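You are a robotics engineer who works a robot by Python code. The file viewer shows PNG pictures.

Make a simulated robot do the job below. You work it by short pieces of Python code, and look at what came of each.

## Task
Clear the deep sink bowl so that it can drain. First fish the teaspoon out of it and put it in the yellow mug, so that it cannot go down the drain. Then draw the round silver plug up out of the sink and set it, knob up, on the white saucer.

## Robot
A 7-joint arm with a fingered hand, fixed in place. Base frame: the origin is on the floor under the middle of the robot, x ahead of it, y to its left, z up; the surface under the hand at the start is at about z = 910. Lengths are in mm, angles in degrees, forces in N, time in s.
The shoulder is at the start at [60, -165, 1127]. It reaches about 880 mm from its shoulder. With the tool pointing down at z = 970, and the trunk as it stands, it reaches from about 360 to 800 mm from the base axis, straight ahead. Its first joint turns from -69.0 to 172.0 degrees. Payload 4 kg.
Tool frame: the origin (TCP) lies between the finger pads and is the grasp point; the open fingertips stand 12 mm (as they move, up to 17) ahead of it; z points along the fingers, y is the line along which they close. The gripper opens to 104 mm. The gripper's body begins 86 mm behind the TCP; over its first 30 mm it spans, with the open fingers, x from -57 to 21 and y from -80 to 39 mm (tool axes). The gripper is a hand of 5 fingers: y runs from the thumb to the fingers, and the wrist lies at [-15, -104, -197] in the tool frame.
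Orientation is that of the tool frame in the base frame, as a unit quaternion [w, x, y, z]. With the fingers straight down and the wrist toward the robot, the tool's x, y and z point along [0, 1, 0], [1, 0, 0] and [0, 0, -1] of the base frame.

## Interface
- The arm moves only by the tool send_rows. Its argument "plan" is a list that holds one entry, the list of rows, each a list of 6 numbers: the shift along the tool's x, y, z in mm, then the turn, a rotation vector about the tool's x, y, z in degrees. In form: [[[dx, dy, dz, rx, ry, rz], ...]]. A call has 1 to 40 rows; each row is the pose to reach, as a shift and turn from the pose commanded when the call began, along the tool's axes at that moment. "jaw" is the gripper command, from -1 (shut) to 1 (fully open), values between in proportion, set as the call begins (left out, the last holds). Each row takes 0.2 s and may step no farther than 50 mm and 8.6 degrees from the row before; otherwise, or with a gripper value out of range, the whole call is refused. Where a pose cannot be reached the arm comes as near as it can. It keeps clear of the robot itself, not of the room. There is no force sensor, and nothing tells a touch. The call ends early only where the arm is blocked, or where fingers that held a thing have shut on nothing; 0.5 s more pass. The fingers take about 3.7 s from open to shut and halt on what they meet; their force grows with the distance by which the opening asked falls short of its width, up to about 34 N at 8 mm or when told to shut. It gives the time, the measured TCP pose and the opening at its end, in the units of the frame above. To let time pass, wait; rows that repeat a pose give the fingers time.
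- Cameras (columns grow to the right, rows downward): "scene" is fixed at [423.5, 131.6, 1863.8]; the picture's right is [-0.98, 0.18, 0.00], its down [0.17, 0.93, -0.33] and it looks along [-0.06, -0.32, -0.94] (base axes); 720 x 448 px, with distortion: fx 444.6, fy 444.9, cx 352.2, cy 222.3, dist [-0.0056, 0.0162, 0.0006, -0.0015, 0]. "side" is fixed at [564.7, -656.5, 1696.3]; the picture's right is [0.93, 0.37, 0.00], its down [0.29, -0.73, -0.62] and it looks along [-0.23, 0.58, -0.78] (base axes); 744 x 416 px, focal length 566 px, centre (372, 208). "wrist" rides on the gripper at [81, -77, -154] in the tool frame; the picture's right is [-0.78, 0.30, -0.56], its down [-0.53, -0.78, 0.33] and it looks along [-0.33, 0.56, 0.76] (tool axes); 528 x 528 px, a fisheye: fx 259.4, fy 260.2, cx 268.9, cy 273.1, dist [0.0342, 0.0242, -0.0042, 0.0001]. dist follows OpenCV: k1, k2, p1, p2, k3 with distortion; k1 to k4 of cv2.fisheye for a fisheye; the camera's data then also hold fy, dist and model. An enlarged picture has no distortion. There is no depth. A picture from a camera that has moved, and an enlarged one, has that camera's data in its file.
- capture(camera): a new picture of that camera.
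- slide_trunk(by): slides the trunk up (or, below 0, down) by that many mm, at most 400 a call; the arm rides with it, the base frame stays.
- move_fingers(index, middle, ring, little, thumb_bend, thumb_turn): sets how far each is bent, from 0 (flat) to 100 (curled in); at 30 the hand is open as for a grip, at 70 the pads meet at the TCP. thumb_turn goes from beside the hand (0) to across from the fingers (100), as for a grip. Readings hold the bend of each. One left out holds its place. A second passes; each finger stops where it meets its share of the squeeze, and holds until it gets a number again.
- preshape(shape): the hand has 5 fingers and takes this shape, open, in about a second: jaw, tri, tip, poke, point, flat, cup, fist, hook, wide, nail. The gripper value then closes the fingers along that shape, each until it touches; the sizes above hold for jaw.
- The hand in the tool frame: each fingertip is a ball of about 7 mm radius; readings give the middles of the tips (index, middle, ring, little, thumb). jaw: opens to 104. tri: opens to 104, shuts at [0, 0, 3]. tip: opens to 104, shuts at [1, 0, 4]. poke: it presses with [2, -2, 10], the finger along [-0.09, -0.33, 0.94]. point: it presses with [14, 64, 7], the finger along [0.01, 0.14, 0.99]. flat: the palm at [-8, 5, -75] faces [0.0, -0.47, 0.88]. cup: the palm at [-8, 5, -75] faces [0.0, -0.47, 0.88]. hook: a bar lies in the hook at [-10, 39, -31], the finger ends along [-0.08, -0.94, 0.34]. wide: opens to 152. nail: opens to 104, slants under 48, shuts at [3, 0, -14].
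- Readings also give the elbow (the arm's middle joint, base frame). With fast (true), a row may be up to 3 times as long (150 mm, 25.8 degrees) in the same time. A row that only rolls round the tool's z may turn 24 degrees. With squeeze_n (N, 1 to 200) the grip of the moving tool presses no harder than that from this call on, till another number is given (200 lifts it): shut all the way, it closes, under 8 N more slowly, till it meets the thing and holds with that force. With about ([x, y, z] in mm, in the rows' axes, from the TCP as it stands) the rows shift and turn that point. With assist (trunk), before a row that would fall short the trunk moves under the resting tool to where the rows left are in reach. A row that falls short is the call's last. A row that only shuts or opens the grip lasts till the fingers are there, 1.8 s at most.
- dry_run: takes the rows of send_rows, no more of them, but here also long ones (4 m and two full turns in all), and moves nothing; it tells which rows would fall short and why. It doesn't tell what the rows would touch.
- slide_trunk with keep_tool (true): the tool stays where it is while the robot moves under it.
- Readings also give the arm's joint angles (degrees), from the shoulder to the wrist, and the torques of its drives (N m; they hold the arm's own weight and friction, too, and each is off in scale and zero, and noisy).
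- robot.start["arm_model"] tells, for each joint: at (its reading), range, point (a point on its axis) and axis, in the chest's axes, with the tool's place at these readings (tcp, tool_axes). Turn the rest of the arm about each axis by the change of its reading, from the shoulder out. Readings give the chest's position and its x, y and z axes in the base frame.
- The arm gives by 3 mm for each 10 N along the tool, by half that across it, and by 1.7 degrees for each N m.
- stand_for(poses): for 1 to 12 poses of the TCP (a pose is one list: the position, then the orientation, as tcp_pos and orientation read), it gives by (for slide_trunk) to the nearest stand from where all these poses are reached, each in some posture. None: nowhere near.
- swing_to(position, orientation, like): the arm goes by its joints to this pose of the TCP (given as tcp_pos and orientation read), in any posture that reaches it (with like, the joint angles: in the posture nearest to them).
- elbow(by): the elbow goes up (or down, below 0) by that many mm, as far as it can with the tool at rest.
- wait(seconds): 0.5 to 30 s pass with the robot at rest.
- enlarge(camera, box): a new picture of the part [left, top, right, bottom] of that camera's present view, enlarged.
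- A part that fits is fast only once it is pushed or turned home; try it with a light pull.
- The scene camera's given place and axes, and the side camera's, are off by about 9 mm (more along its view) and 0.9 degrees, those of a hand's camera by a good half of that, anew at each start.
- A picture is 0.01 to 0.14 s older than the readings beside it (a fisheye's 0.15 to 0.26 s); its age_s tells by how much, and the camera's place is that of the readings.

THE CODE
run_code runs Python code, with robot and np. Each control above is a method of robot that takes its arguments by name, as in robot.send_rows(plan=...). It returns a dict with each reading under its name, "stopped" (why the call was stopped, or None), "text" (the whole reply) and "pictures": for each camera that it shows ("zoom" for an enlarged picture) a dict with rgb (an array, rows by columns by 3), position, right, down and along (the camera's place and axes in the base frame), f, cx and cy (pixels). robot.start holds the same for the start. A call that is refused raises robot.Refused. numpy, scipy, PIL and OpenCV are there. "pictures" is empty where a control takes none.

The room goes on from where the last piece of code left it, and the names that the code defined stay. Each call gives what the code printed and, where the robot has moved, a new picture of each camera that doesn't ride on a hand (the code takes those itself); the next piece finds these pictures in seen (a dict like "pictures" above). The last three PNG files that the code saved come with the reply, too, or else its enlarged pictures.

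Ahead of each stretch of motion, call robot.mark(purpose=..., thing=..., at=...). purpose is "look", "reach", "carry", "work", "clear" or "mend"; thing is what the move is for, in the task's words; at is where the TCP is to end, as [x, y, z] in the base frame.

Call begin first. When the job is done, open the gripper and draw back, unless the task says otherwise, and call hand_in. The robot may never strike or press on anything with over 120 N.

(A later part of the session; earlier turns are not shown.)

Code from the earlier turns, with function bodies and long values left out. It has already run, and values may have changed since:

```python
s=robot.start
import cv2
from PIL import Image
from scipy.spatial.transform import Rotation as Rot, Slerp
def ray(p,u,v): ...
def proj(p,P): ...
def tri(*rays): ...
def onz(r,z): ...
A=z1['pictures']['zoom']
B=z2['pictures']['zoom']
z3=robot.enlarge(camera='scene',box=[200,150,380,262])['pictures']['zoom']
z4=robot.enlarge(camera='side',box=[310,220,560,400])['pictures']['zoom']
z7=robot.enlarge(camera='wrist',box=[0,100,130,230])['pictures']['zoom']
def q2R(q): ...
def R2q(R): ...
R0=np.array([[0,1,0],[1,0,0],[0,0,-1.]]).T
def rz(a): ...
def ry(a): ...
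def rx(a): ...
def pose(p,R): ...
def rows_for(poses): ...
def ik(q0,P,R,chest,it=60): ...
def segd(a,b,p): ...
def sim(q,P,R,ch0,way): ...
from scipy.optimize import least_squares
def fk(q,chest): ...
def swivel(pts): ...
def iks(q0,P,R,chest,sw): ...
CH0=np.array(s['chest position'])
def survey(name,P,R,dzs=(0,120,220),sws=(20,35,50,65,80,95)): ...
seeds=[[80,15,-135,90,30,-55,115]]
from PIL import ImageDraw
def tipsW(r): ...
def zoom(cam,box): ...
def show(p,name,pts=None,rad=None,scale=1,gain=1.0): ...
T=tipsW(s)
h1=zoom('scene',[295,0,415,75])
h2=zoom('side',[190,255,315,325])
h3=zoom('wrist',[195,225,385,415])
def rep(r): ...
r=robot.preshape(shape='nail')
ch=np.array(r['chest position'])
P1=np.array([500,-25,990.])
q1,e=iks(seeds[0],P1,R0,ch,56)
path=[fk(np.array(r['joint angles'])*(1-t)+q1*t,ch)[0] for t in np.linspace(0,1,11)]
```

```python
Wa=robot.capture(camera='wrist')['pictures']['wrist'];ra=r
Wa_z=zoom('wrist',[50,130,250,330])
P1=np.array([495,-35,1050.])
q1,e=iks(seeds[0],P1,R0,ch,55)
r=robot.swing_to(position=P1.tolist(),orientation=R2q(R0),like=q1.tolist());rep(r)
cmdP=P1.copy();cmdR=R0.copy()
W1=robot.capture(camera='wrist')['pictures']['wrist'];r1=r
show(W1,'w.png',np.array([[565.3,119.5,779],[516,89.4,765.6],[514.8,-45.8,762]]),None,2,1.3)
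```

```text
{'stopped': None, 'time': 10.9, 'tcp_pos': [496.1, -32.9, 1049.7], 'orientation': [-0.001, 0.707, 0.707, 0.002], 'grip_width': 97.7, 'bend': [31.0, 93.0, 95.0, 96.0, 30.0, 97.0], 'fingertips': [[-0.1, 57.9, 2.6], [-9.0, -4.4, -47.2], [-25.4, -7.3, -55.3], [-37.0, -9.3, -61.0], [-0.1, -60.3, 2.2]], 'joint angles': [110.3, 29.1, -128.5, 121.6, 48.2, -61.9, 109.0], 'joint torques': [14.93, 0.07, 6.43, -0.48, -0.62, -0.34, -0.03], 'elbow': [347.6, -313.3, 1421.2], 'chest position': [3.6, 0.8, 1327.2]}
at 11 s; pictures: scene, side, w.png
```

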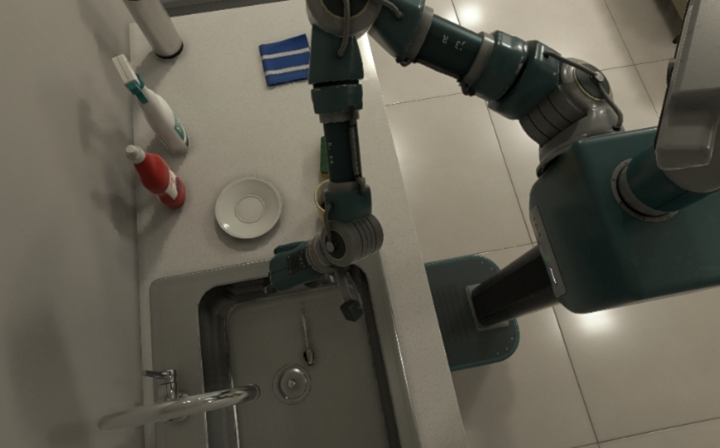

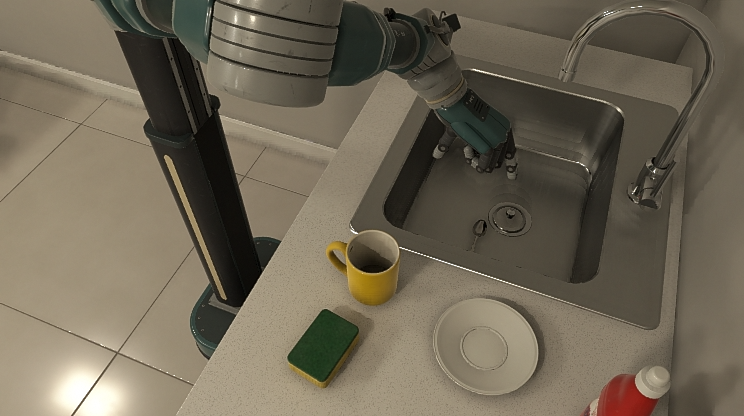

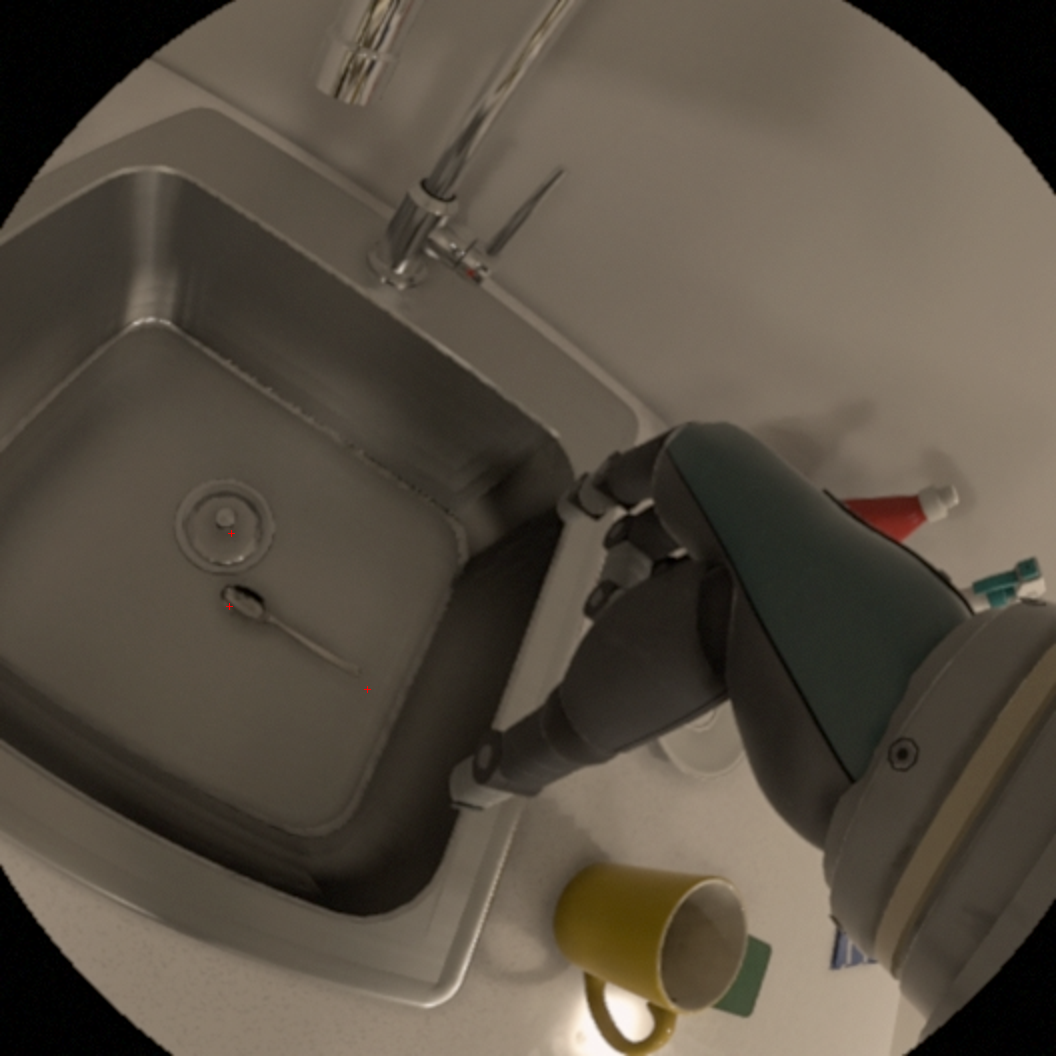

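```python
W1a=zoom('wrist',[80,230,195,345]);W1b=zoom('wrist',[270,415,383,528]);S1=zoom('side',[420,120,545,190])
show(W1a,'a.png',None,None,2,1.5);show(W1b,'b.png',None,None,2,1.3);show(S1,'w.png',tipsW(r1)[[0,4]],7,1.5,1.5)
```

```text
at 14 s; pictures: a.png, b.png, w.png
```

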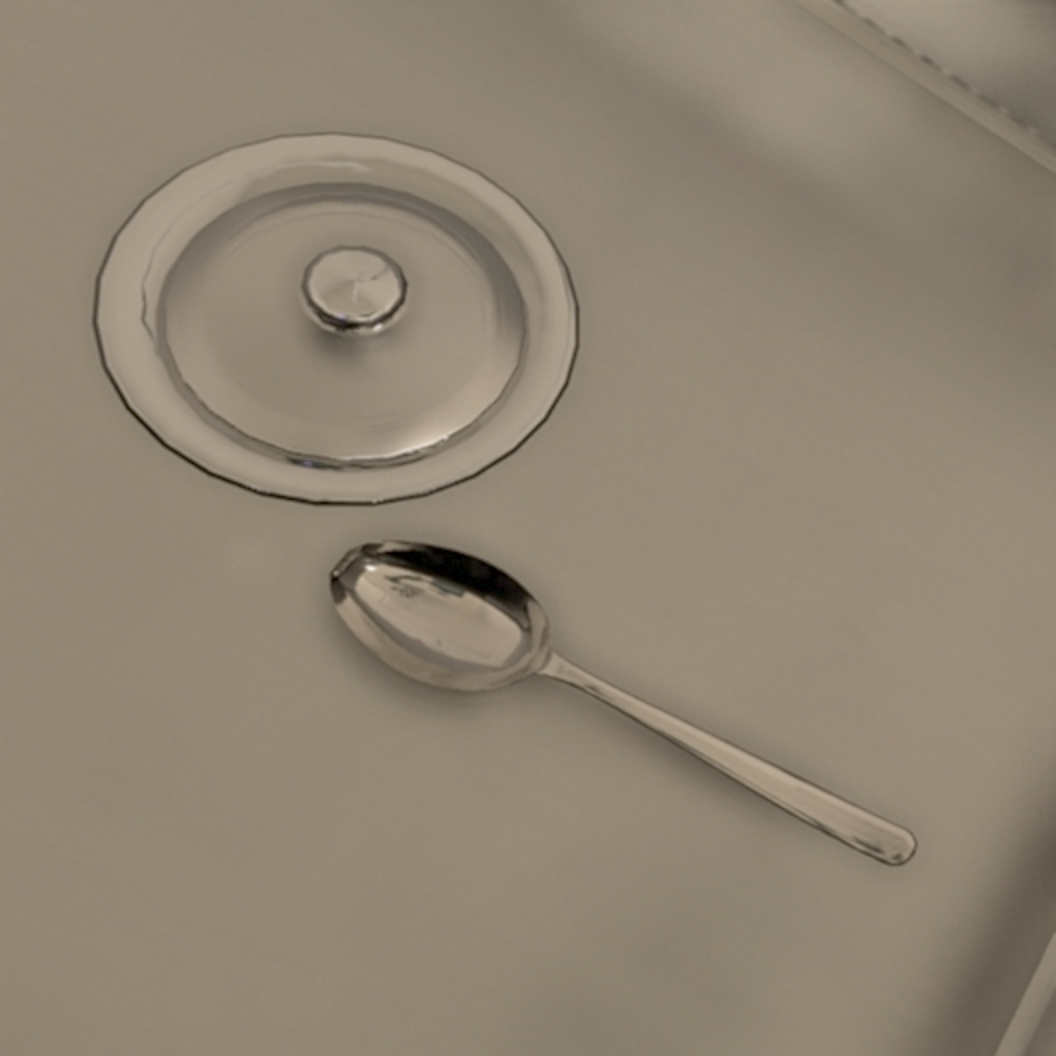

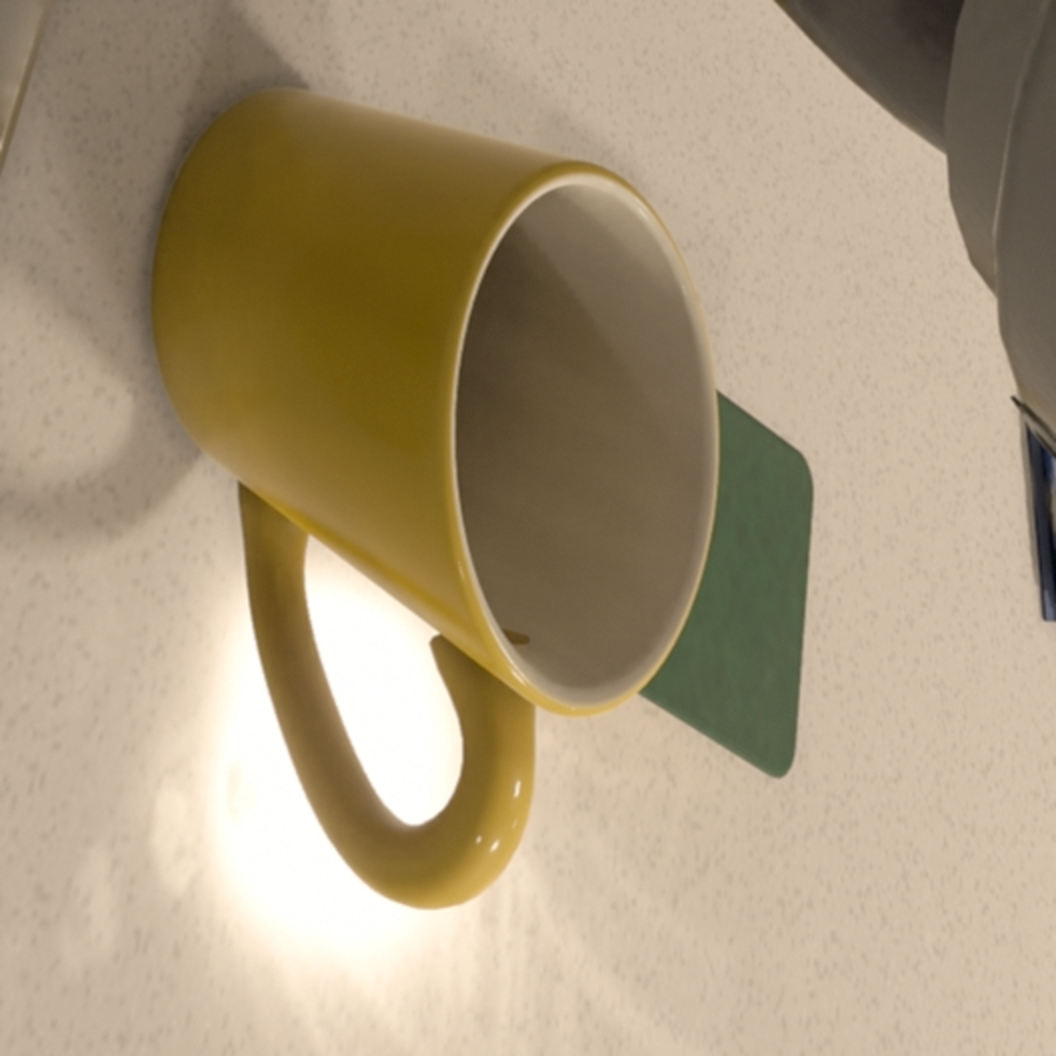

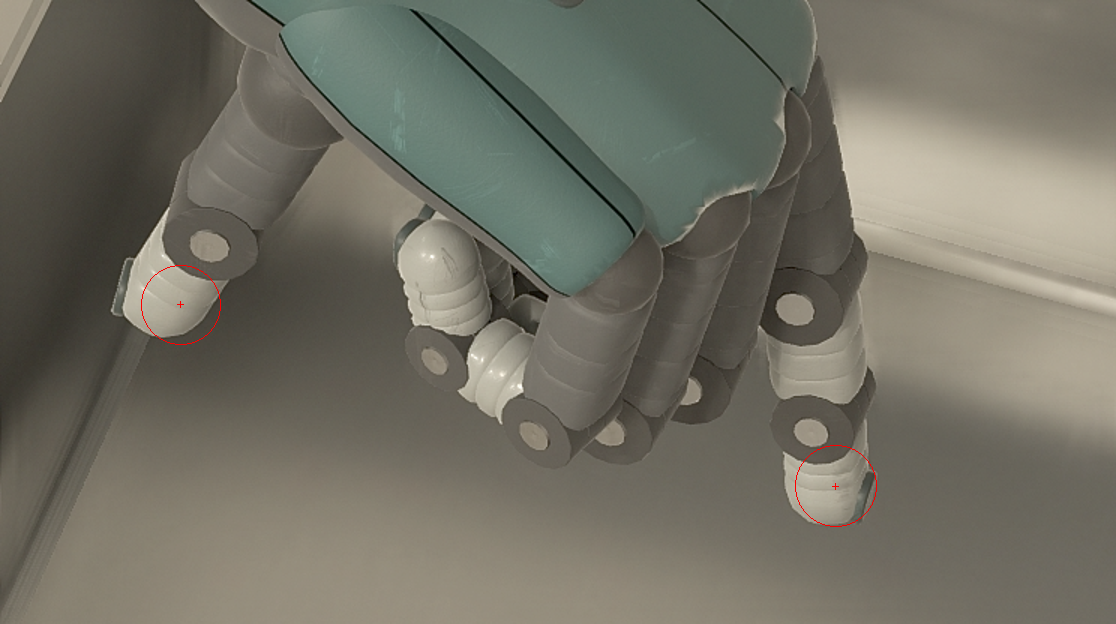

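```python
OBS=[]  # (cam, pic, Rtool, key or fixed point, u, v, sigma_mm)
def ob(cam,p,key,u,v,sc=1,sig=0.7,rr=None):
    OBS.append((cam,p,None if rr is None else q2R(rr['orientation']),key,(u+.5)/sc-.5,(v+.5)/sc-.5,sig))
for k,a,b in [('knob',(327.5,350),(418,175)),('ring',(329,353),(414,204.5)),('tip',(399,285),(298,207)),('neck',(389,212),(275,276))]:
    ob('scene',A,k,*a);ob('side',B,k,*b)
ob('scene',A,'end',369,72)
ob('scene',z3,'mug',532,187);ob('side',z4,'mug',229,74);ob('scene',z3,'saucer',198.5,237);ob('side',z4,'saucer',486,296)
T=tipsW(s)
ob('scene',h1,T[0],273,528,1.5,1.2);ob('scene',h1,T[4],834,416,1.5,1.2)
ob('side',h2,T[3],535,492,1.5,1.5);ob('side',h2,T[2],655,472,1.5,1.5)
for i,uv in [(0,(461,137)),(1,(531,192)),(2,(613,231)),(4,(233,868))]: ob('wrist',h3,T[i],*uv,2,0.7,s)
T1=tipsW(r1)
ob('side',S1,T1[0],826,486,1.5,1);ob('side',S1,T1[4],165,298,1.5,1)
for k,uv in [('knob',(355,284)),('ring',(337,317)),('tip',(337,564)),('neck',(548,661)),('end',(915,855))]: ob('wrist',W1a,k,*uv,2,0.6,r1)
ob('wrist',W1b,'mug',598,428,2,2.5,r1)
for k,uv in [('knob',(245,397)),('ring',(248,405.5))]: ob('wrist',z7,k,*uv,1,1.5,s)
ob('wrist',z7,'saucer',469,482,1,1.5,s)
CI={'scene':0,'side':6,'wrist':12}
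def corr(cam,p,Rt,x=None):
    x=CAL if x is None else x
    e=x[CI[cam]:CI[cam]+6];dt=e[:3];dR=Rot.from_rotvec(e[3:],degrees=True).as_matrix()
    if cam=='wrist': dt=Rt@dt;dR=Rt@dR@Rt.T
    q=dict(p);q['position']=p['position']+dt
    for a in('right','down','along'):q[a]=dR@p[a]
    return q
def solve(verbose=True):
    global CAL,PTS
    keys=sorted({o[3] for o in OBS if isinstance(o[3],str)})
    rays=[ray(o[1],o[4],o[5]) for o in OBS]
    x0=np.r_[np.zeros(18),np.concatenate([tri(*[ry_ for o,ry_ in zip(OBS,rays) if isinstance(o[3],str) and o[3]==k])[0] for k in keys])]
    def f(x):
        res=[x[0:3]/6,x[3:6]/.55,x[6:9]/6,x[9:12]/.55,x[12:15]/3.5,x[15:18]/.35]
        for (cam,p,Rt,k,u,v,sg),(o,d) in zip(OBS,rays):
            e=x[CI[cam]:CI[cam]+6];dt=e[:3];dR=Rot.from_rotvec(e[3:],degrees=True).as_matrix()
            if cam=='wrist': dt=Rt@dt;dR=Rt@dR@Rt.T
            P=x[18+3*keys.index(k):21+3*keys.index(k)] if isinstance(k,str) else k
            res.append(np.cross(P-o-dt,dR@d)/sg)
        return np.concatenate(res)
    R_=least_squares(f,x0);x=R_.x;CAL=x[:18]
    cov=np.sqrt(np.diag(np.linalg.inv(R_.jac.T@R_.jac)))
    PTS={k:x[18+3*i:21+3*i] for i,k in enumerate(keys)}
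    print(CAL.reshape(3,6).round(2).tolist())
    for i,k in enumerate(keys):print(k,PTS[k],cov[18+3*i:21+3*i])
    print('res',np.linalg.norm(R_.fun[18:].reshape(-1,3),axis=1))
solve()
```

```text
[[0.13, 1.03, 10.48, 0.6, -0.29, -0.22], [-2.42, 7.11, -8.66, 0.12, -0.66, 0.25], [-4.27, -2.13, 2.37, 0.4, 0.01, 0.23]]
end [521.4 -36.4 753.1] [1.7 1.6 8.7]
knob [572.  130.8 769.3] [1.1 1.  2.2]
mug [ 400.8 -218.1 1005.6] [0.8 0.8 1.4]
neck [522.5  55.2 755.7] [1.1 1.  2.3]
ring [574. 134. 743.] [1.2 1.1 2.3]
saucer [ 591.6 -258.1  917.9] [1.1 0.9 1.7]
tip [522.1 100.7 755.2] [1.1 1.  2.4]
res [1.2 0.5 1.2 1.3 0.9 1.1 0.8 1.2 0.2 0.4 0.3 0.8 0.2 0.4 1.2 0.4 0.1 1.6
 0.3 0.7 1.5 0.8 0.8 1.  1.4 0.3 1.5 0.2 0.5 1.4 0.5 2. ]
at 14 s; pictures: none, as the robot has not moved
```

```python
from scipy.interpolate import CubicSpline, PchipInterpolator
def mkpath(way,n,ease=True):
    Ps=np.array([cmdP]+[np.array(w[0],float) for w in way]);Rs=[cmdR]+[w[1] for w in way]
    d=[0]
    for i in range(1,len(Ps)):
        d.append(d[-1]+np.hypot(np.linalg.norm(Ps[i]-Ps[i-1]),3*np.degrees(Rot.from_matrix(Rs[i-1].T@Rs[i]).magnitude()))+1e-6)
    d=np.array(d)/d[-1]
    sp=PchipInterpolator(d,Ps);rv=PchipInterpolator(d,np.array([Rot.from_matrix(cmdR.T@R).as_rotvec() for R in Rs]))
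    t=np.linspace(0,1,n+1)[1:]
    if ease: t=0.3*t+0.7*(3*t**2-2*t**3)
    return [(sp(u),cmdR@Rot.from_rotvec(rv(u)).as_matrix()) for u in np.clip(t,0,1)]
def run(poses,**kw):
    global cmdP,cmdR,r
    r=robot.send_rows(plan=[rows_for(poses)],**kw)
    if r['stopped'] is None: cmdP,cmdR=np.array(poses[-1][0],float),poses[-1][1]
    else: print('STOPPED',r['text'])
    rep(r);print('cmd',cmdP,'err',np.array(r['tcp_pos'])-cmdP,Rot.from_matrix(q2R(r['orientation'])@cmdR.T).as_rotvec(degrees=True))
    return r
def dry(poses): print(robot.dry_run(plan=[rows_for(poses)])['text'])
pp=mkpath([([517,0,920],R0),([521,5,800],R0)],13)
dry(pp)
r2=run(pp,jaw=-0.58)
print(r2['text'])
W2=robot.capture(camera='wrist')['pictures']['wrist']
show(corr('wrist',W2,q2R(r2['orientation'])),'w.png',np.r_[np.array([PTS[k] for k in('knob','tip','neck','end')]),tipsW(r2)[[0,4]]],3,2,1.4)
```

```text
every row is in reach
fingertips at the last pose, as now bent (base frame): [[579.0, 5.0, 798.0], [517.0, -4.0, 847.0], [514.0, -20.0, 855.0], [512.0, -32.0, 861.0], [461.0, 5.0, 798.0]]
{'stopped': None, 'time': 19.5, 'tcp_pos': [521.2, 6.7, 799.8], 'orientation': [0.001, 0.708, 0.706, 0.0], 'grip_width': 22.6, 'bend': [72.0, 93.0, 95.0, 96.0, 50.0, 100.0], 'fingertips': [[3.3, 18.3, -14.7], [-9.0, -4.4, -47.2], [-25.4, -7.3, -55.3], [-35.8, -8.8, -61.8], [1.8, -18.9, -14.8]], 'joint angles': [70.1, 17.2, -123.6, 86.8, 22.3, -56.6, 111.2], 'joint torques': [16.41, -0.02, 5.93, 1.52, -0.69, -0.36, 0.07], 'elbow': [365.0, -249.5, 1200.8], 'chest position': [3.8, -2.5, 1326.3]}
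cmd [521.   5. 800.] err [ 0.2  1.7 -0.2] [-0.1 -0.1 -0.2]
time: 19.5
tcp_pos: [521.2, 6.7, 799.8]
orientation: [0.001, 0.708, 0.706, 0.0]
grip_width: 22.6
shape: nail
bend: [72.0, 93.0, 95.0, 96.0, 50.0, 100.0]
fingertips: [[3.3, 18.3, -14.7], [-9.0, -4.4, -47.2], [-25.4, -7.3, -55.3], [-35.8, -8.8, -61.8], [1.8, -18.9, -14.8]]
joint angles: [70.1, 17.2, -123.6, 86.8, 22.3, -56.6, 111.2]
joint torques: [16.41, -0.02, 5.93, 1.52, -0.69, -0.36, 0.07]
elbow: [365.0, -249.5, 1200.8]
joints allow a turn about the tool's z of: [120.0, -150.0]
trunk travel left (down, up): [-822.0, 88.0]
chest position: [3.8, -2.5, 1326.3]
chest axes: [[1.0, 0.0, -0.0028], [0.0, 1.0, 0.0015], [0.0028, -0.0015, 1.0]]
at 20 s; pictures: scene, side, w.png
```

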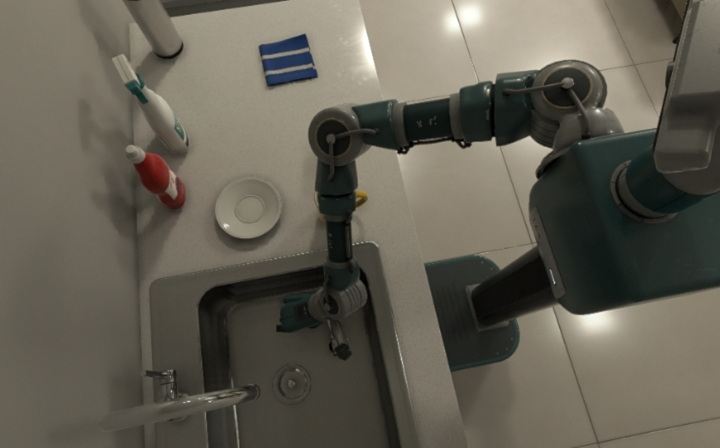

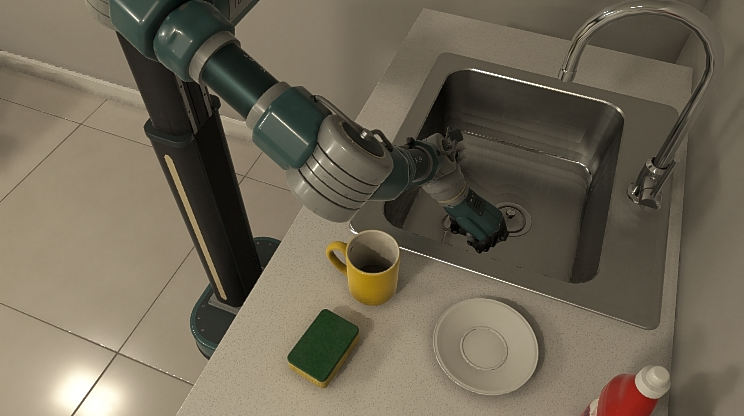

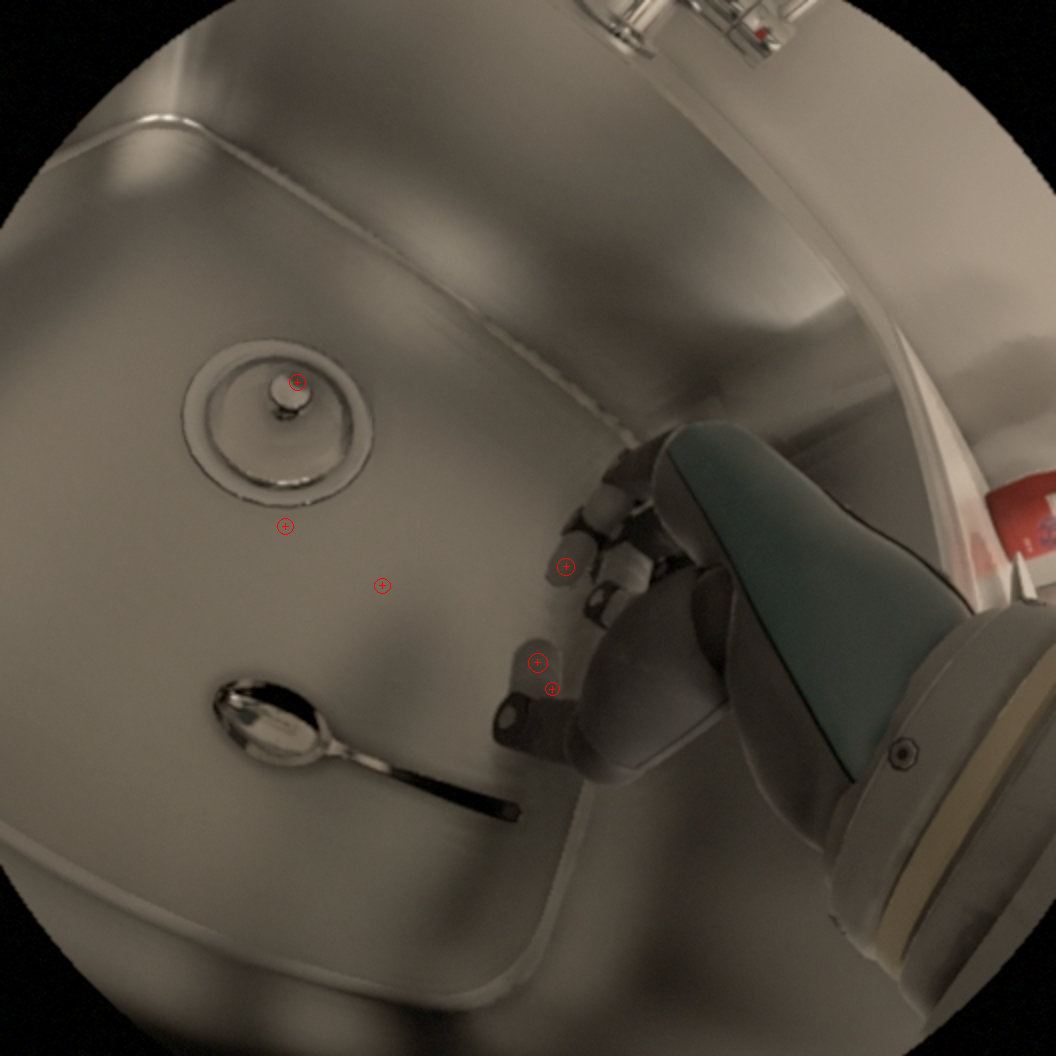

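```python
W2s=zoom('wrist',[100,295,270,465]);W2p=zoom('wrist',[85,157,193,265]);W2f=zoom('wrist',[225,250,350,375])
show(W2s,'a.png',None,None,2,1.6);show(W2p,'b.png',None,None,2,1.5);show(corr('wrist',W2f,q2R(r2['orientation'])),'w.png',tipsW(r2)[[0,4]],7,2,2.0)
```

```text
at 20 s; pictures: a.png, b.png, w.png
```

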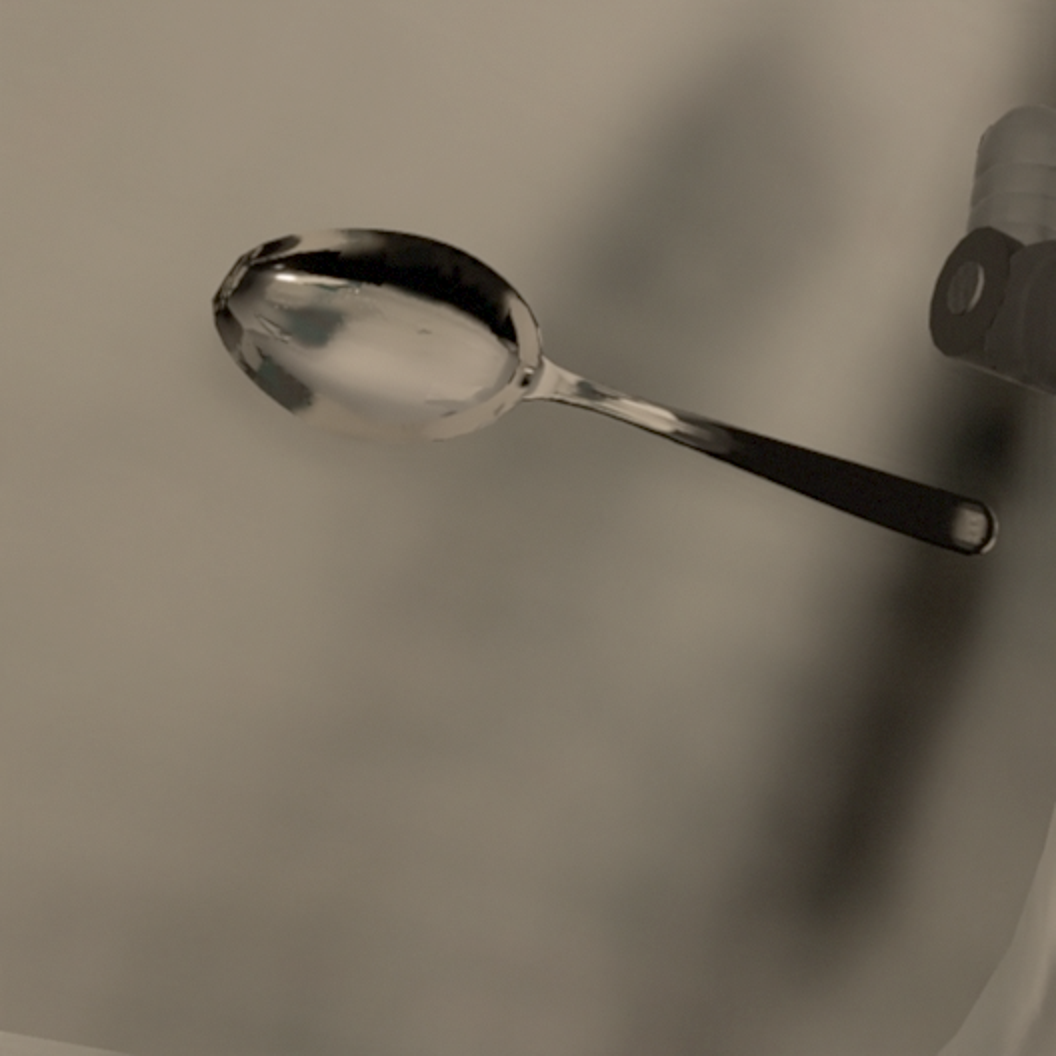

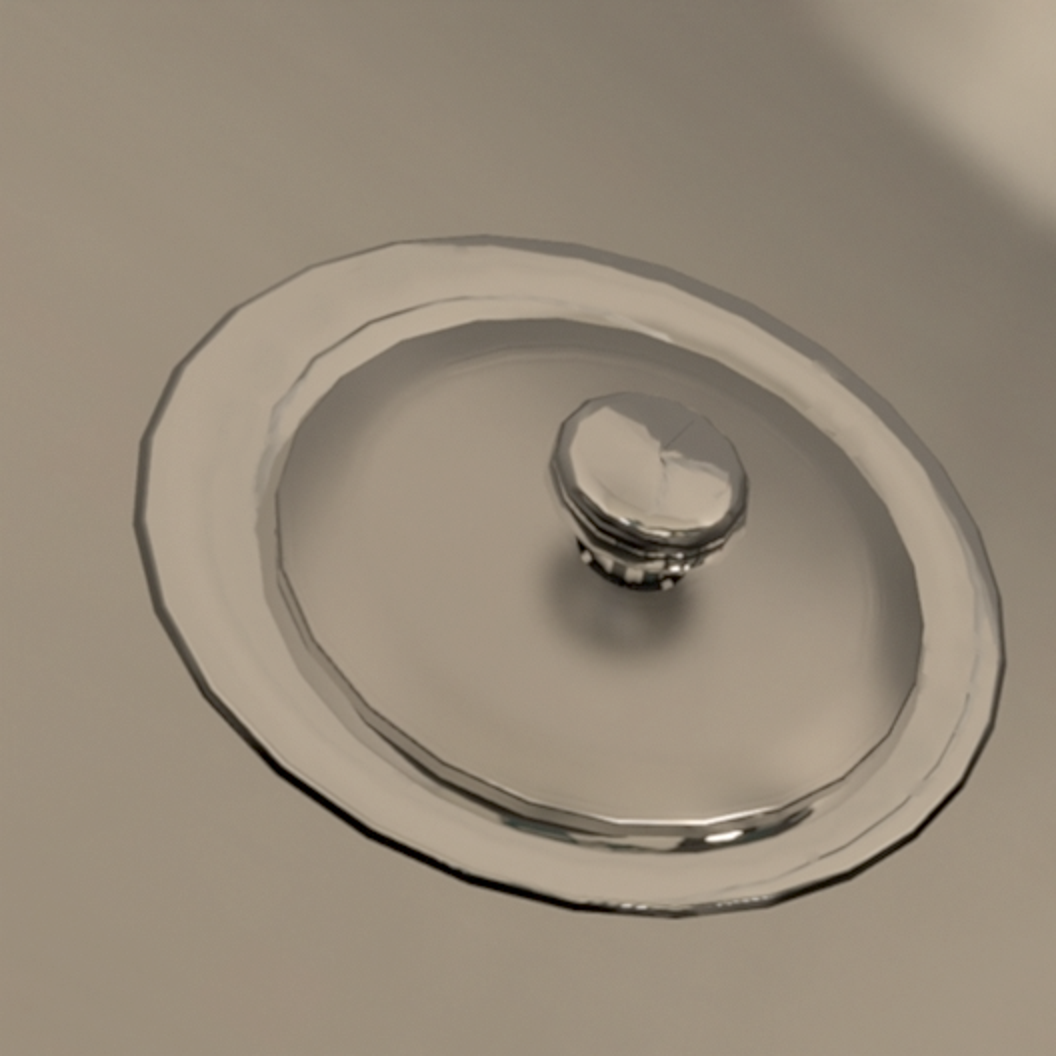

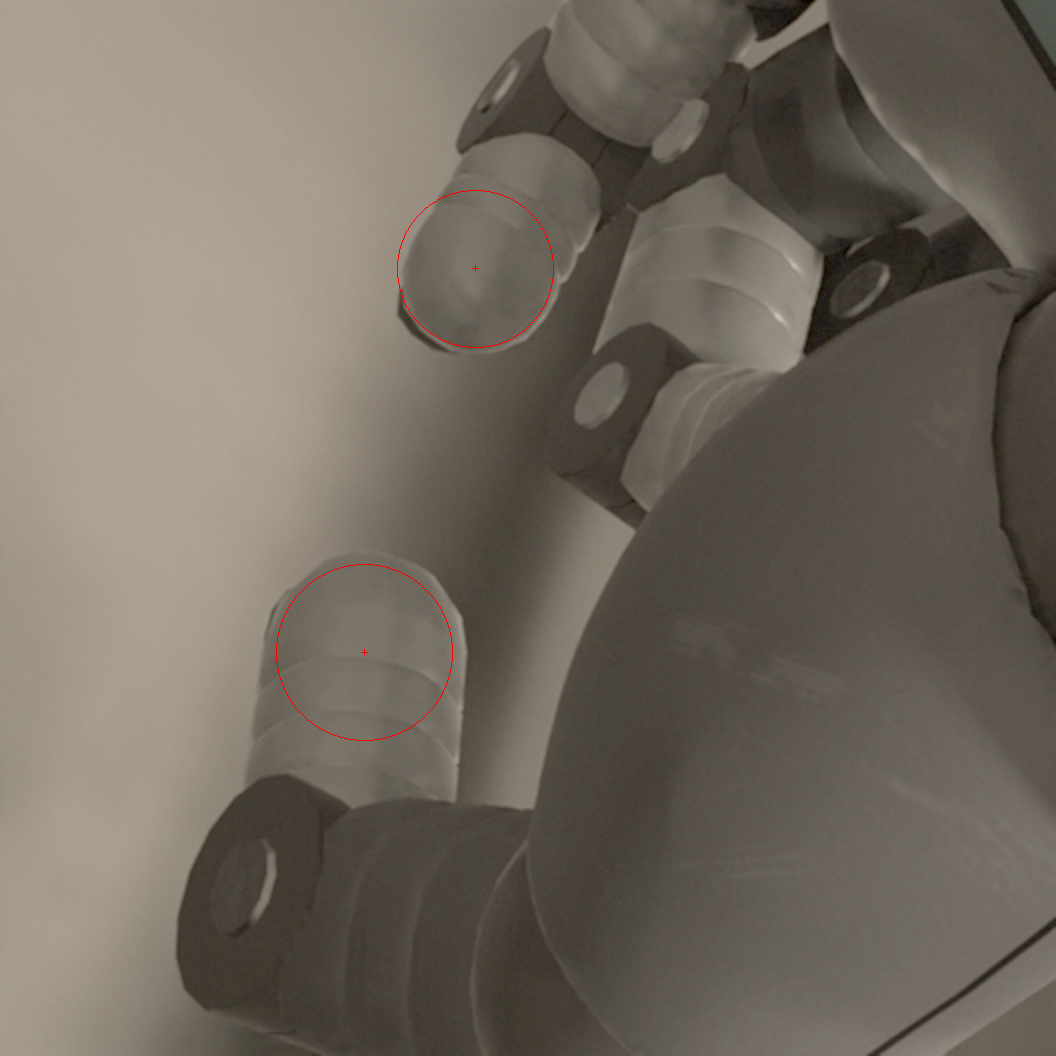

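```python
S2=zoom('side',[400,185,525,255]);C2=zoom('scene',[270,295,390,370])
show(S2,'a.png',None,None,1.5,1.6);show(C2,'b.png',None,None,1.5,1.6)
```

```text
at 20 s; pictures: a.png, b.png
```

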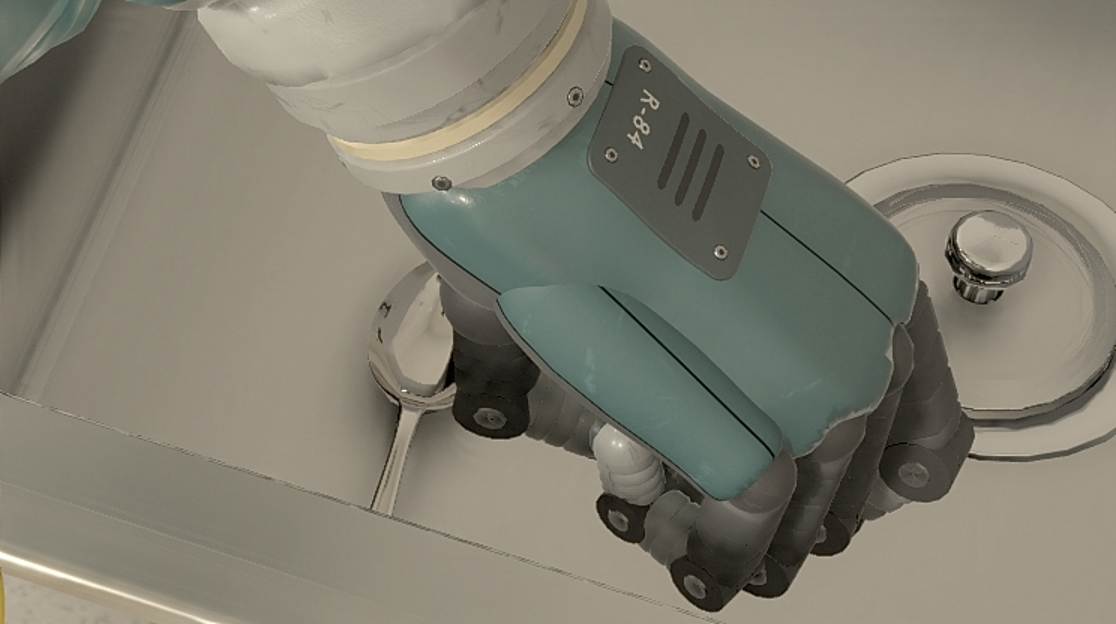

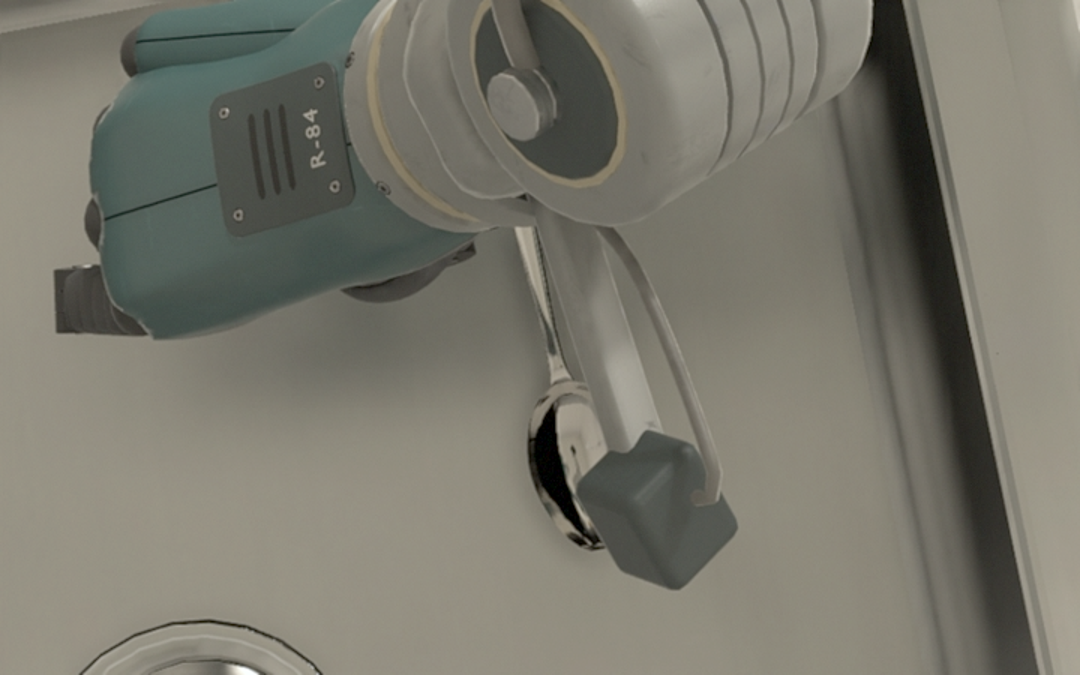

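```python
def circ(p,uvs,z,sc=1):
    X=np.array([onz(ray(p,(u+.5)/sc-.5,(v+.5)/sc-.5),z) for u,v in uvs])[:,:2]
    a=np.linalg.lstsq(np.c_[2*X,np.ones(len(X))],(X**2).sum(1),rcond=None)[0]
    rad=np.sqrt(a[2]+a[0]**2+a[1]**2)
    return np.array([a[0],a[1],z]),round(rad,2),round(np.std(np.linalg.norm(X-a[:2],axis=1)),2)
e2=[(134,522),(139,442),(171,369),(230,310),(307,267),(396,242),(486,235),(1001,611),(1006,661),(996,724),(966,783),(918,836),(850,880),(768,908),(674,918),(573,910),(468,882),(367,837),(278,775),(205,697),(154,610)]
e1=[(93,320),(98,275),(124,224),(167,183),(218,153),(275,136),(332,132),(395,139),(449,159),(502,189),(541,227),(568,270),(580,318),(572,365),(546,416),(500,459),(441,489),(378,504),(318,505),(255,493),(197,468),(147,428),(109,377)]
def cw(p,rr): return corr('wrist',p,q2R(rr['orientation']))
OBS[:]=[o for o in OBS if not(o[1] is W1a and o[3] in('ring','knob'))]
for p,rr,e in((W1a,r1,e1),(W2p,r2,e2)):
    c=circ(cw(p,rr),e,743,2);print(c);ob('wrist',p,'ring',*proj(cw(p,rr),c[0])[0],1,0.4,rr)
ob('wrist',W1a,'knob',358,280,2,0.4,r1);ob('wrist',W2p,'knob',661,455,2,0.4,r2)
T2=tipsW(r2)
ob('wrist',W2f,T2[0],481,270,2,0.4,r2);ob('wrist',W2f,T2[4],367,648,2,0.4,r2)
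ob('wrist',W2s,'neck2',538,378,2,0.5,r2);ob('side',S2,'neck2',411,409,1.5);ob('scene',C2,'neck2',562,380,1.5)
ob('wrist',W2s,'tip2',224,279,2,0.5,r2);ob('scene',C2,'tip2',597,550,1.5)
solve()
for z in (735,740,745,750): print(z,circ(cw(W1a,r1),e1,z,2),circ(cw(W2p,r2),e2,z,2),circ(corr('scene',A,None),[(258,353),(400,353),(329,277),(329,429)],z))
for z in (740,745,750,755,760):
    print(z,[onz(ray(cw(W2s,r2),u/2,v/2),z) for u,v in[(224,279),(538,378),(998,535)]],[onz(ray(cw(W1a,r1),u/2,v/2),z) for u,v in[(337,564),(548,661),(915,855)]])
```

```text
(array([575.5, 132.6, 743. ]), np.float64(45.43), np.float64(0.24))
(array([570.7, 132.7, 743. ]), np.float64(45.57), np.float64(0.11))
[[5.1, -0.06, 11.4, 0.72, 0.12, -0.27], [1.89, 5.84, -7.85, 0.09, -0.13, 0.12], [-3.7, -0.16, 0.45, 1.19, 0.14, 0.5]]
end [518.9 -36.7 743.8] [1.5 1.5 8.3]
knob [570.1 132.  767.2] [0.8 0.6 1.3]
mug [ 399.2 -217.7 1005.4] [0.7 0.8 1.3]
neck [519.5  56.3 752.7] [0.8 0.7 1.8]
neck2 [456.4  46.1 752.6] [0.6 0.6 1.7]
ring [571.9 134.  740.8] [0.9 0.6 1.4]
saucer [ 589.7 -258.   914.6] [0.9 0.8 1.4]
tip [519.2 102.1 752.3] [0.8 0.8 1.9]
tip2 [453.5  91.6 750.7] [ 0.8  0.7 12.5]
res [2.2 0.4 1.  1.  1.  0.8 0.5 0.8 0.5 0.5 0.3 1.1 0.5 0.3 1.1 0.7 0.4 1.3
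 0.9 0.5 1.9 0.6 0.4 0.3 1.  0.4 0.9 2.1 1.6 2.7 1.1 1.  1.8 0.1 0.8 1.3
 0.5 0.6 0.4 1.5 2. ]
735 (array([574.1, 135.1, 735. ]), np.float64(46.12), np.float64(0.22)) (array([575. , 135.2, 735. ]), np.float64(47.29), np.float64(0.17)) (array([571.8, 133.7, 735. ]), np.float64(45.77), np.float64(0.18))
740 (array([572.5, 134.1, 740. ]), np.float64(45.63), np.float64(0.22)) (array([572., 134., 740.]), np.float64(46.2), np.float64(0.17)) (array([571.2, 133.7, 740. ]), np.float64(45.57), np.float64(0.18))
745 (array([570.8, 133.1, 745. ]), np.float64(45.14), np.float64(0.22)) (array([569. , 132.8, 745. ]), np.float64(45.12), np.float64(0.16)) (array([570.6, 133.7, 745. ]), np.float64(45.37), np.float64(0.18))
750 (array([569.2, 132.1, 750. ]), np.float64(44.65), np.float64(0.22)) (array([566. , 131.6, 750. ]), np.float64(44.04), np.float64(0.16)) (array([570. , 133.6, 750. ]), np.float64(45.17), np.float64(0.18))
740 [array([453.2,  92.1, 740. ]), array([456.9,  43.7, 740. ]), array([462.1, -50.5, 740. ])] [array([521.7, 103.7, 740. ]), array([522.8,  56.8, 740. ]), array([519.6, -37.8, 740. ])]
745 [array([453. ,  91.9, 745. ]), array([456.6,  44.7, 745. ]), array([461.7, -47.3, 745. ])] [array([520.6, 103. , 745. ]), array([521.7,  56.7, 745. ]), array([518.6, -37. , 745. ])]
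750 [array([452.8,  91.7, 750. ]), array([456.3,  45.6, 750. ]), array([461.3, -44.2, 750. ])] [array([519.5, 102.4, 750. ]), array([520.6,  56.5, 750. ]), array([517.5, -36.1, 750. ])]
755 [array([452.6,  91.5, 755. ]), array([456. ,  46.5, 755. ]), array([460.9, -41.1, 755. ])] [array([518.4, 101.7, 755. ]), array([519.5,  56.3, 755. ]), array([516.4, -35.2, 755. ])]
760 [array([452.3,  91.3, 760. ]), array([455.7,  47.4, 760. ]), array([460.4, -37.9, 760. ])] [array([517.3, 101. , 760. ]), array([518.4,  56.2, 760. ]), array([515.4, -34.4, 760. ])]
at 20 s; pictures: none, as the robot has not moved
```

```python
def rect(p,xs,ys,z):
    X,Y=np.meshgrid(xs,ys,indexing='ij')
    uv=proj(p,np.c_[X.ravel(),Y.ravel(),np.full(X.size,z)]).reshape(*X.shape,2).astype(np.float32)
    return cv2.remap(p['rgb'],uv[...,0],uv[...,1],cv2.INTER_CUBIC)
xs=np.arange(505,540,1/10);ys=np.arange(-50,115,1/6)
ims=[rect(p,xs,ys,744) for p in(corr('scene',A,None),cw(W1a,r1),cw(z7,s))]
im=np.concatenate(ims,0);im=(255*(im/255.)**(1/1.5)).astype(np.uint8)
Image.fromarray(im).save('a.png')
# knuckles in tool frame
R2=q2R(r2['orientation']);P2=np.array(r2['tcp_pos'])
for nm,uv,xt in[('idxDIP',(499,86),11.5),('thIP',(243,885),11.5),('midDIP',(601,394),-1)]:
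    o,d=ray(cw(W2f,r2),uv[0]/2,uv[1]/2);o=R2.T@(o-P2);d=R2.T@d;print(nm,o+d*(xt-o[0])/d[0])
for nm,uv,xt in[('thIP',(489,418),-8),('idxPIP',(914,473),-4)]:
    o,d=ray(corr('side',S2,None),uv[0]/1.5,uv[1]/1.5);o=R2.T@(o-P2);d=R2.T@d;print(nm,o+d*(xt-o[0])/d[0])
C3=zoom('scene',[270,255,420,349]);S3=zoom('side',[365,120,555,226])
pts=fk(r2['joint angles'],np.array(r2['chest position']));wr=P2+R2@[-15,-104,-197];print(pts[2][5]-pts[0]+P2,wr)
ax=R2@[0,.6,.8]
show(corr('scene',C3,None),'b.png',np.array([wr,wr+ax*40,wr+ax*75]),35,1.5,1.5);show(corr('side',S3,None),'w.png',np.array([wr,wr+ax*40,wr+ax*75]),35,1.5,1.5)
```

```text
idxDIP [ 11.5  30.2 -23.1]
thIP [ 11.5 -42.8 -26.9]
midDIP [ -1.    2.3 -33.4]
thIP [ -8.  -40.1 -21.6]
idxPIP [ -4.   47.4 -41.7]
[416.2  -7.1 996.8] [416.9  -7.7 996.7]
at 20 s; pictures: a.png, b.png, w.png
```

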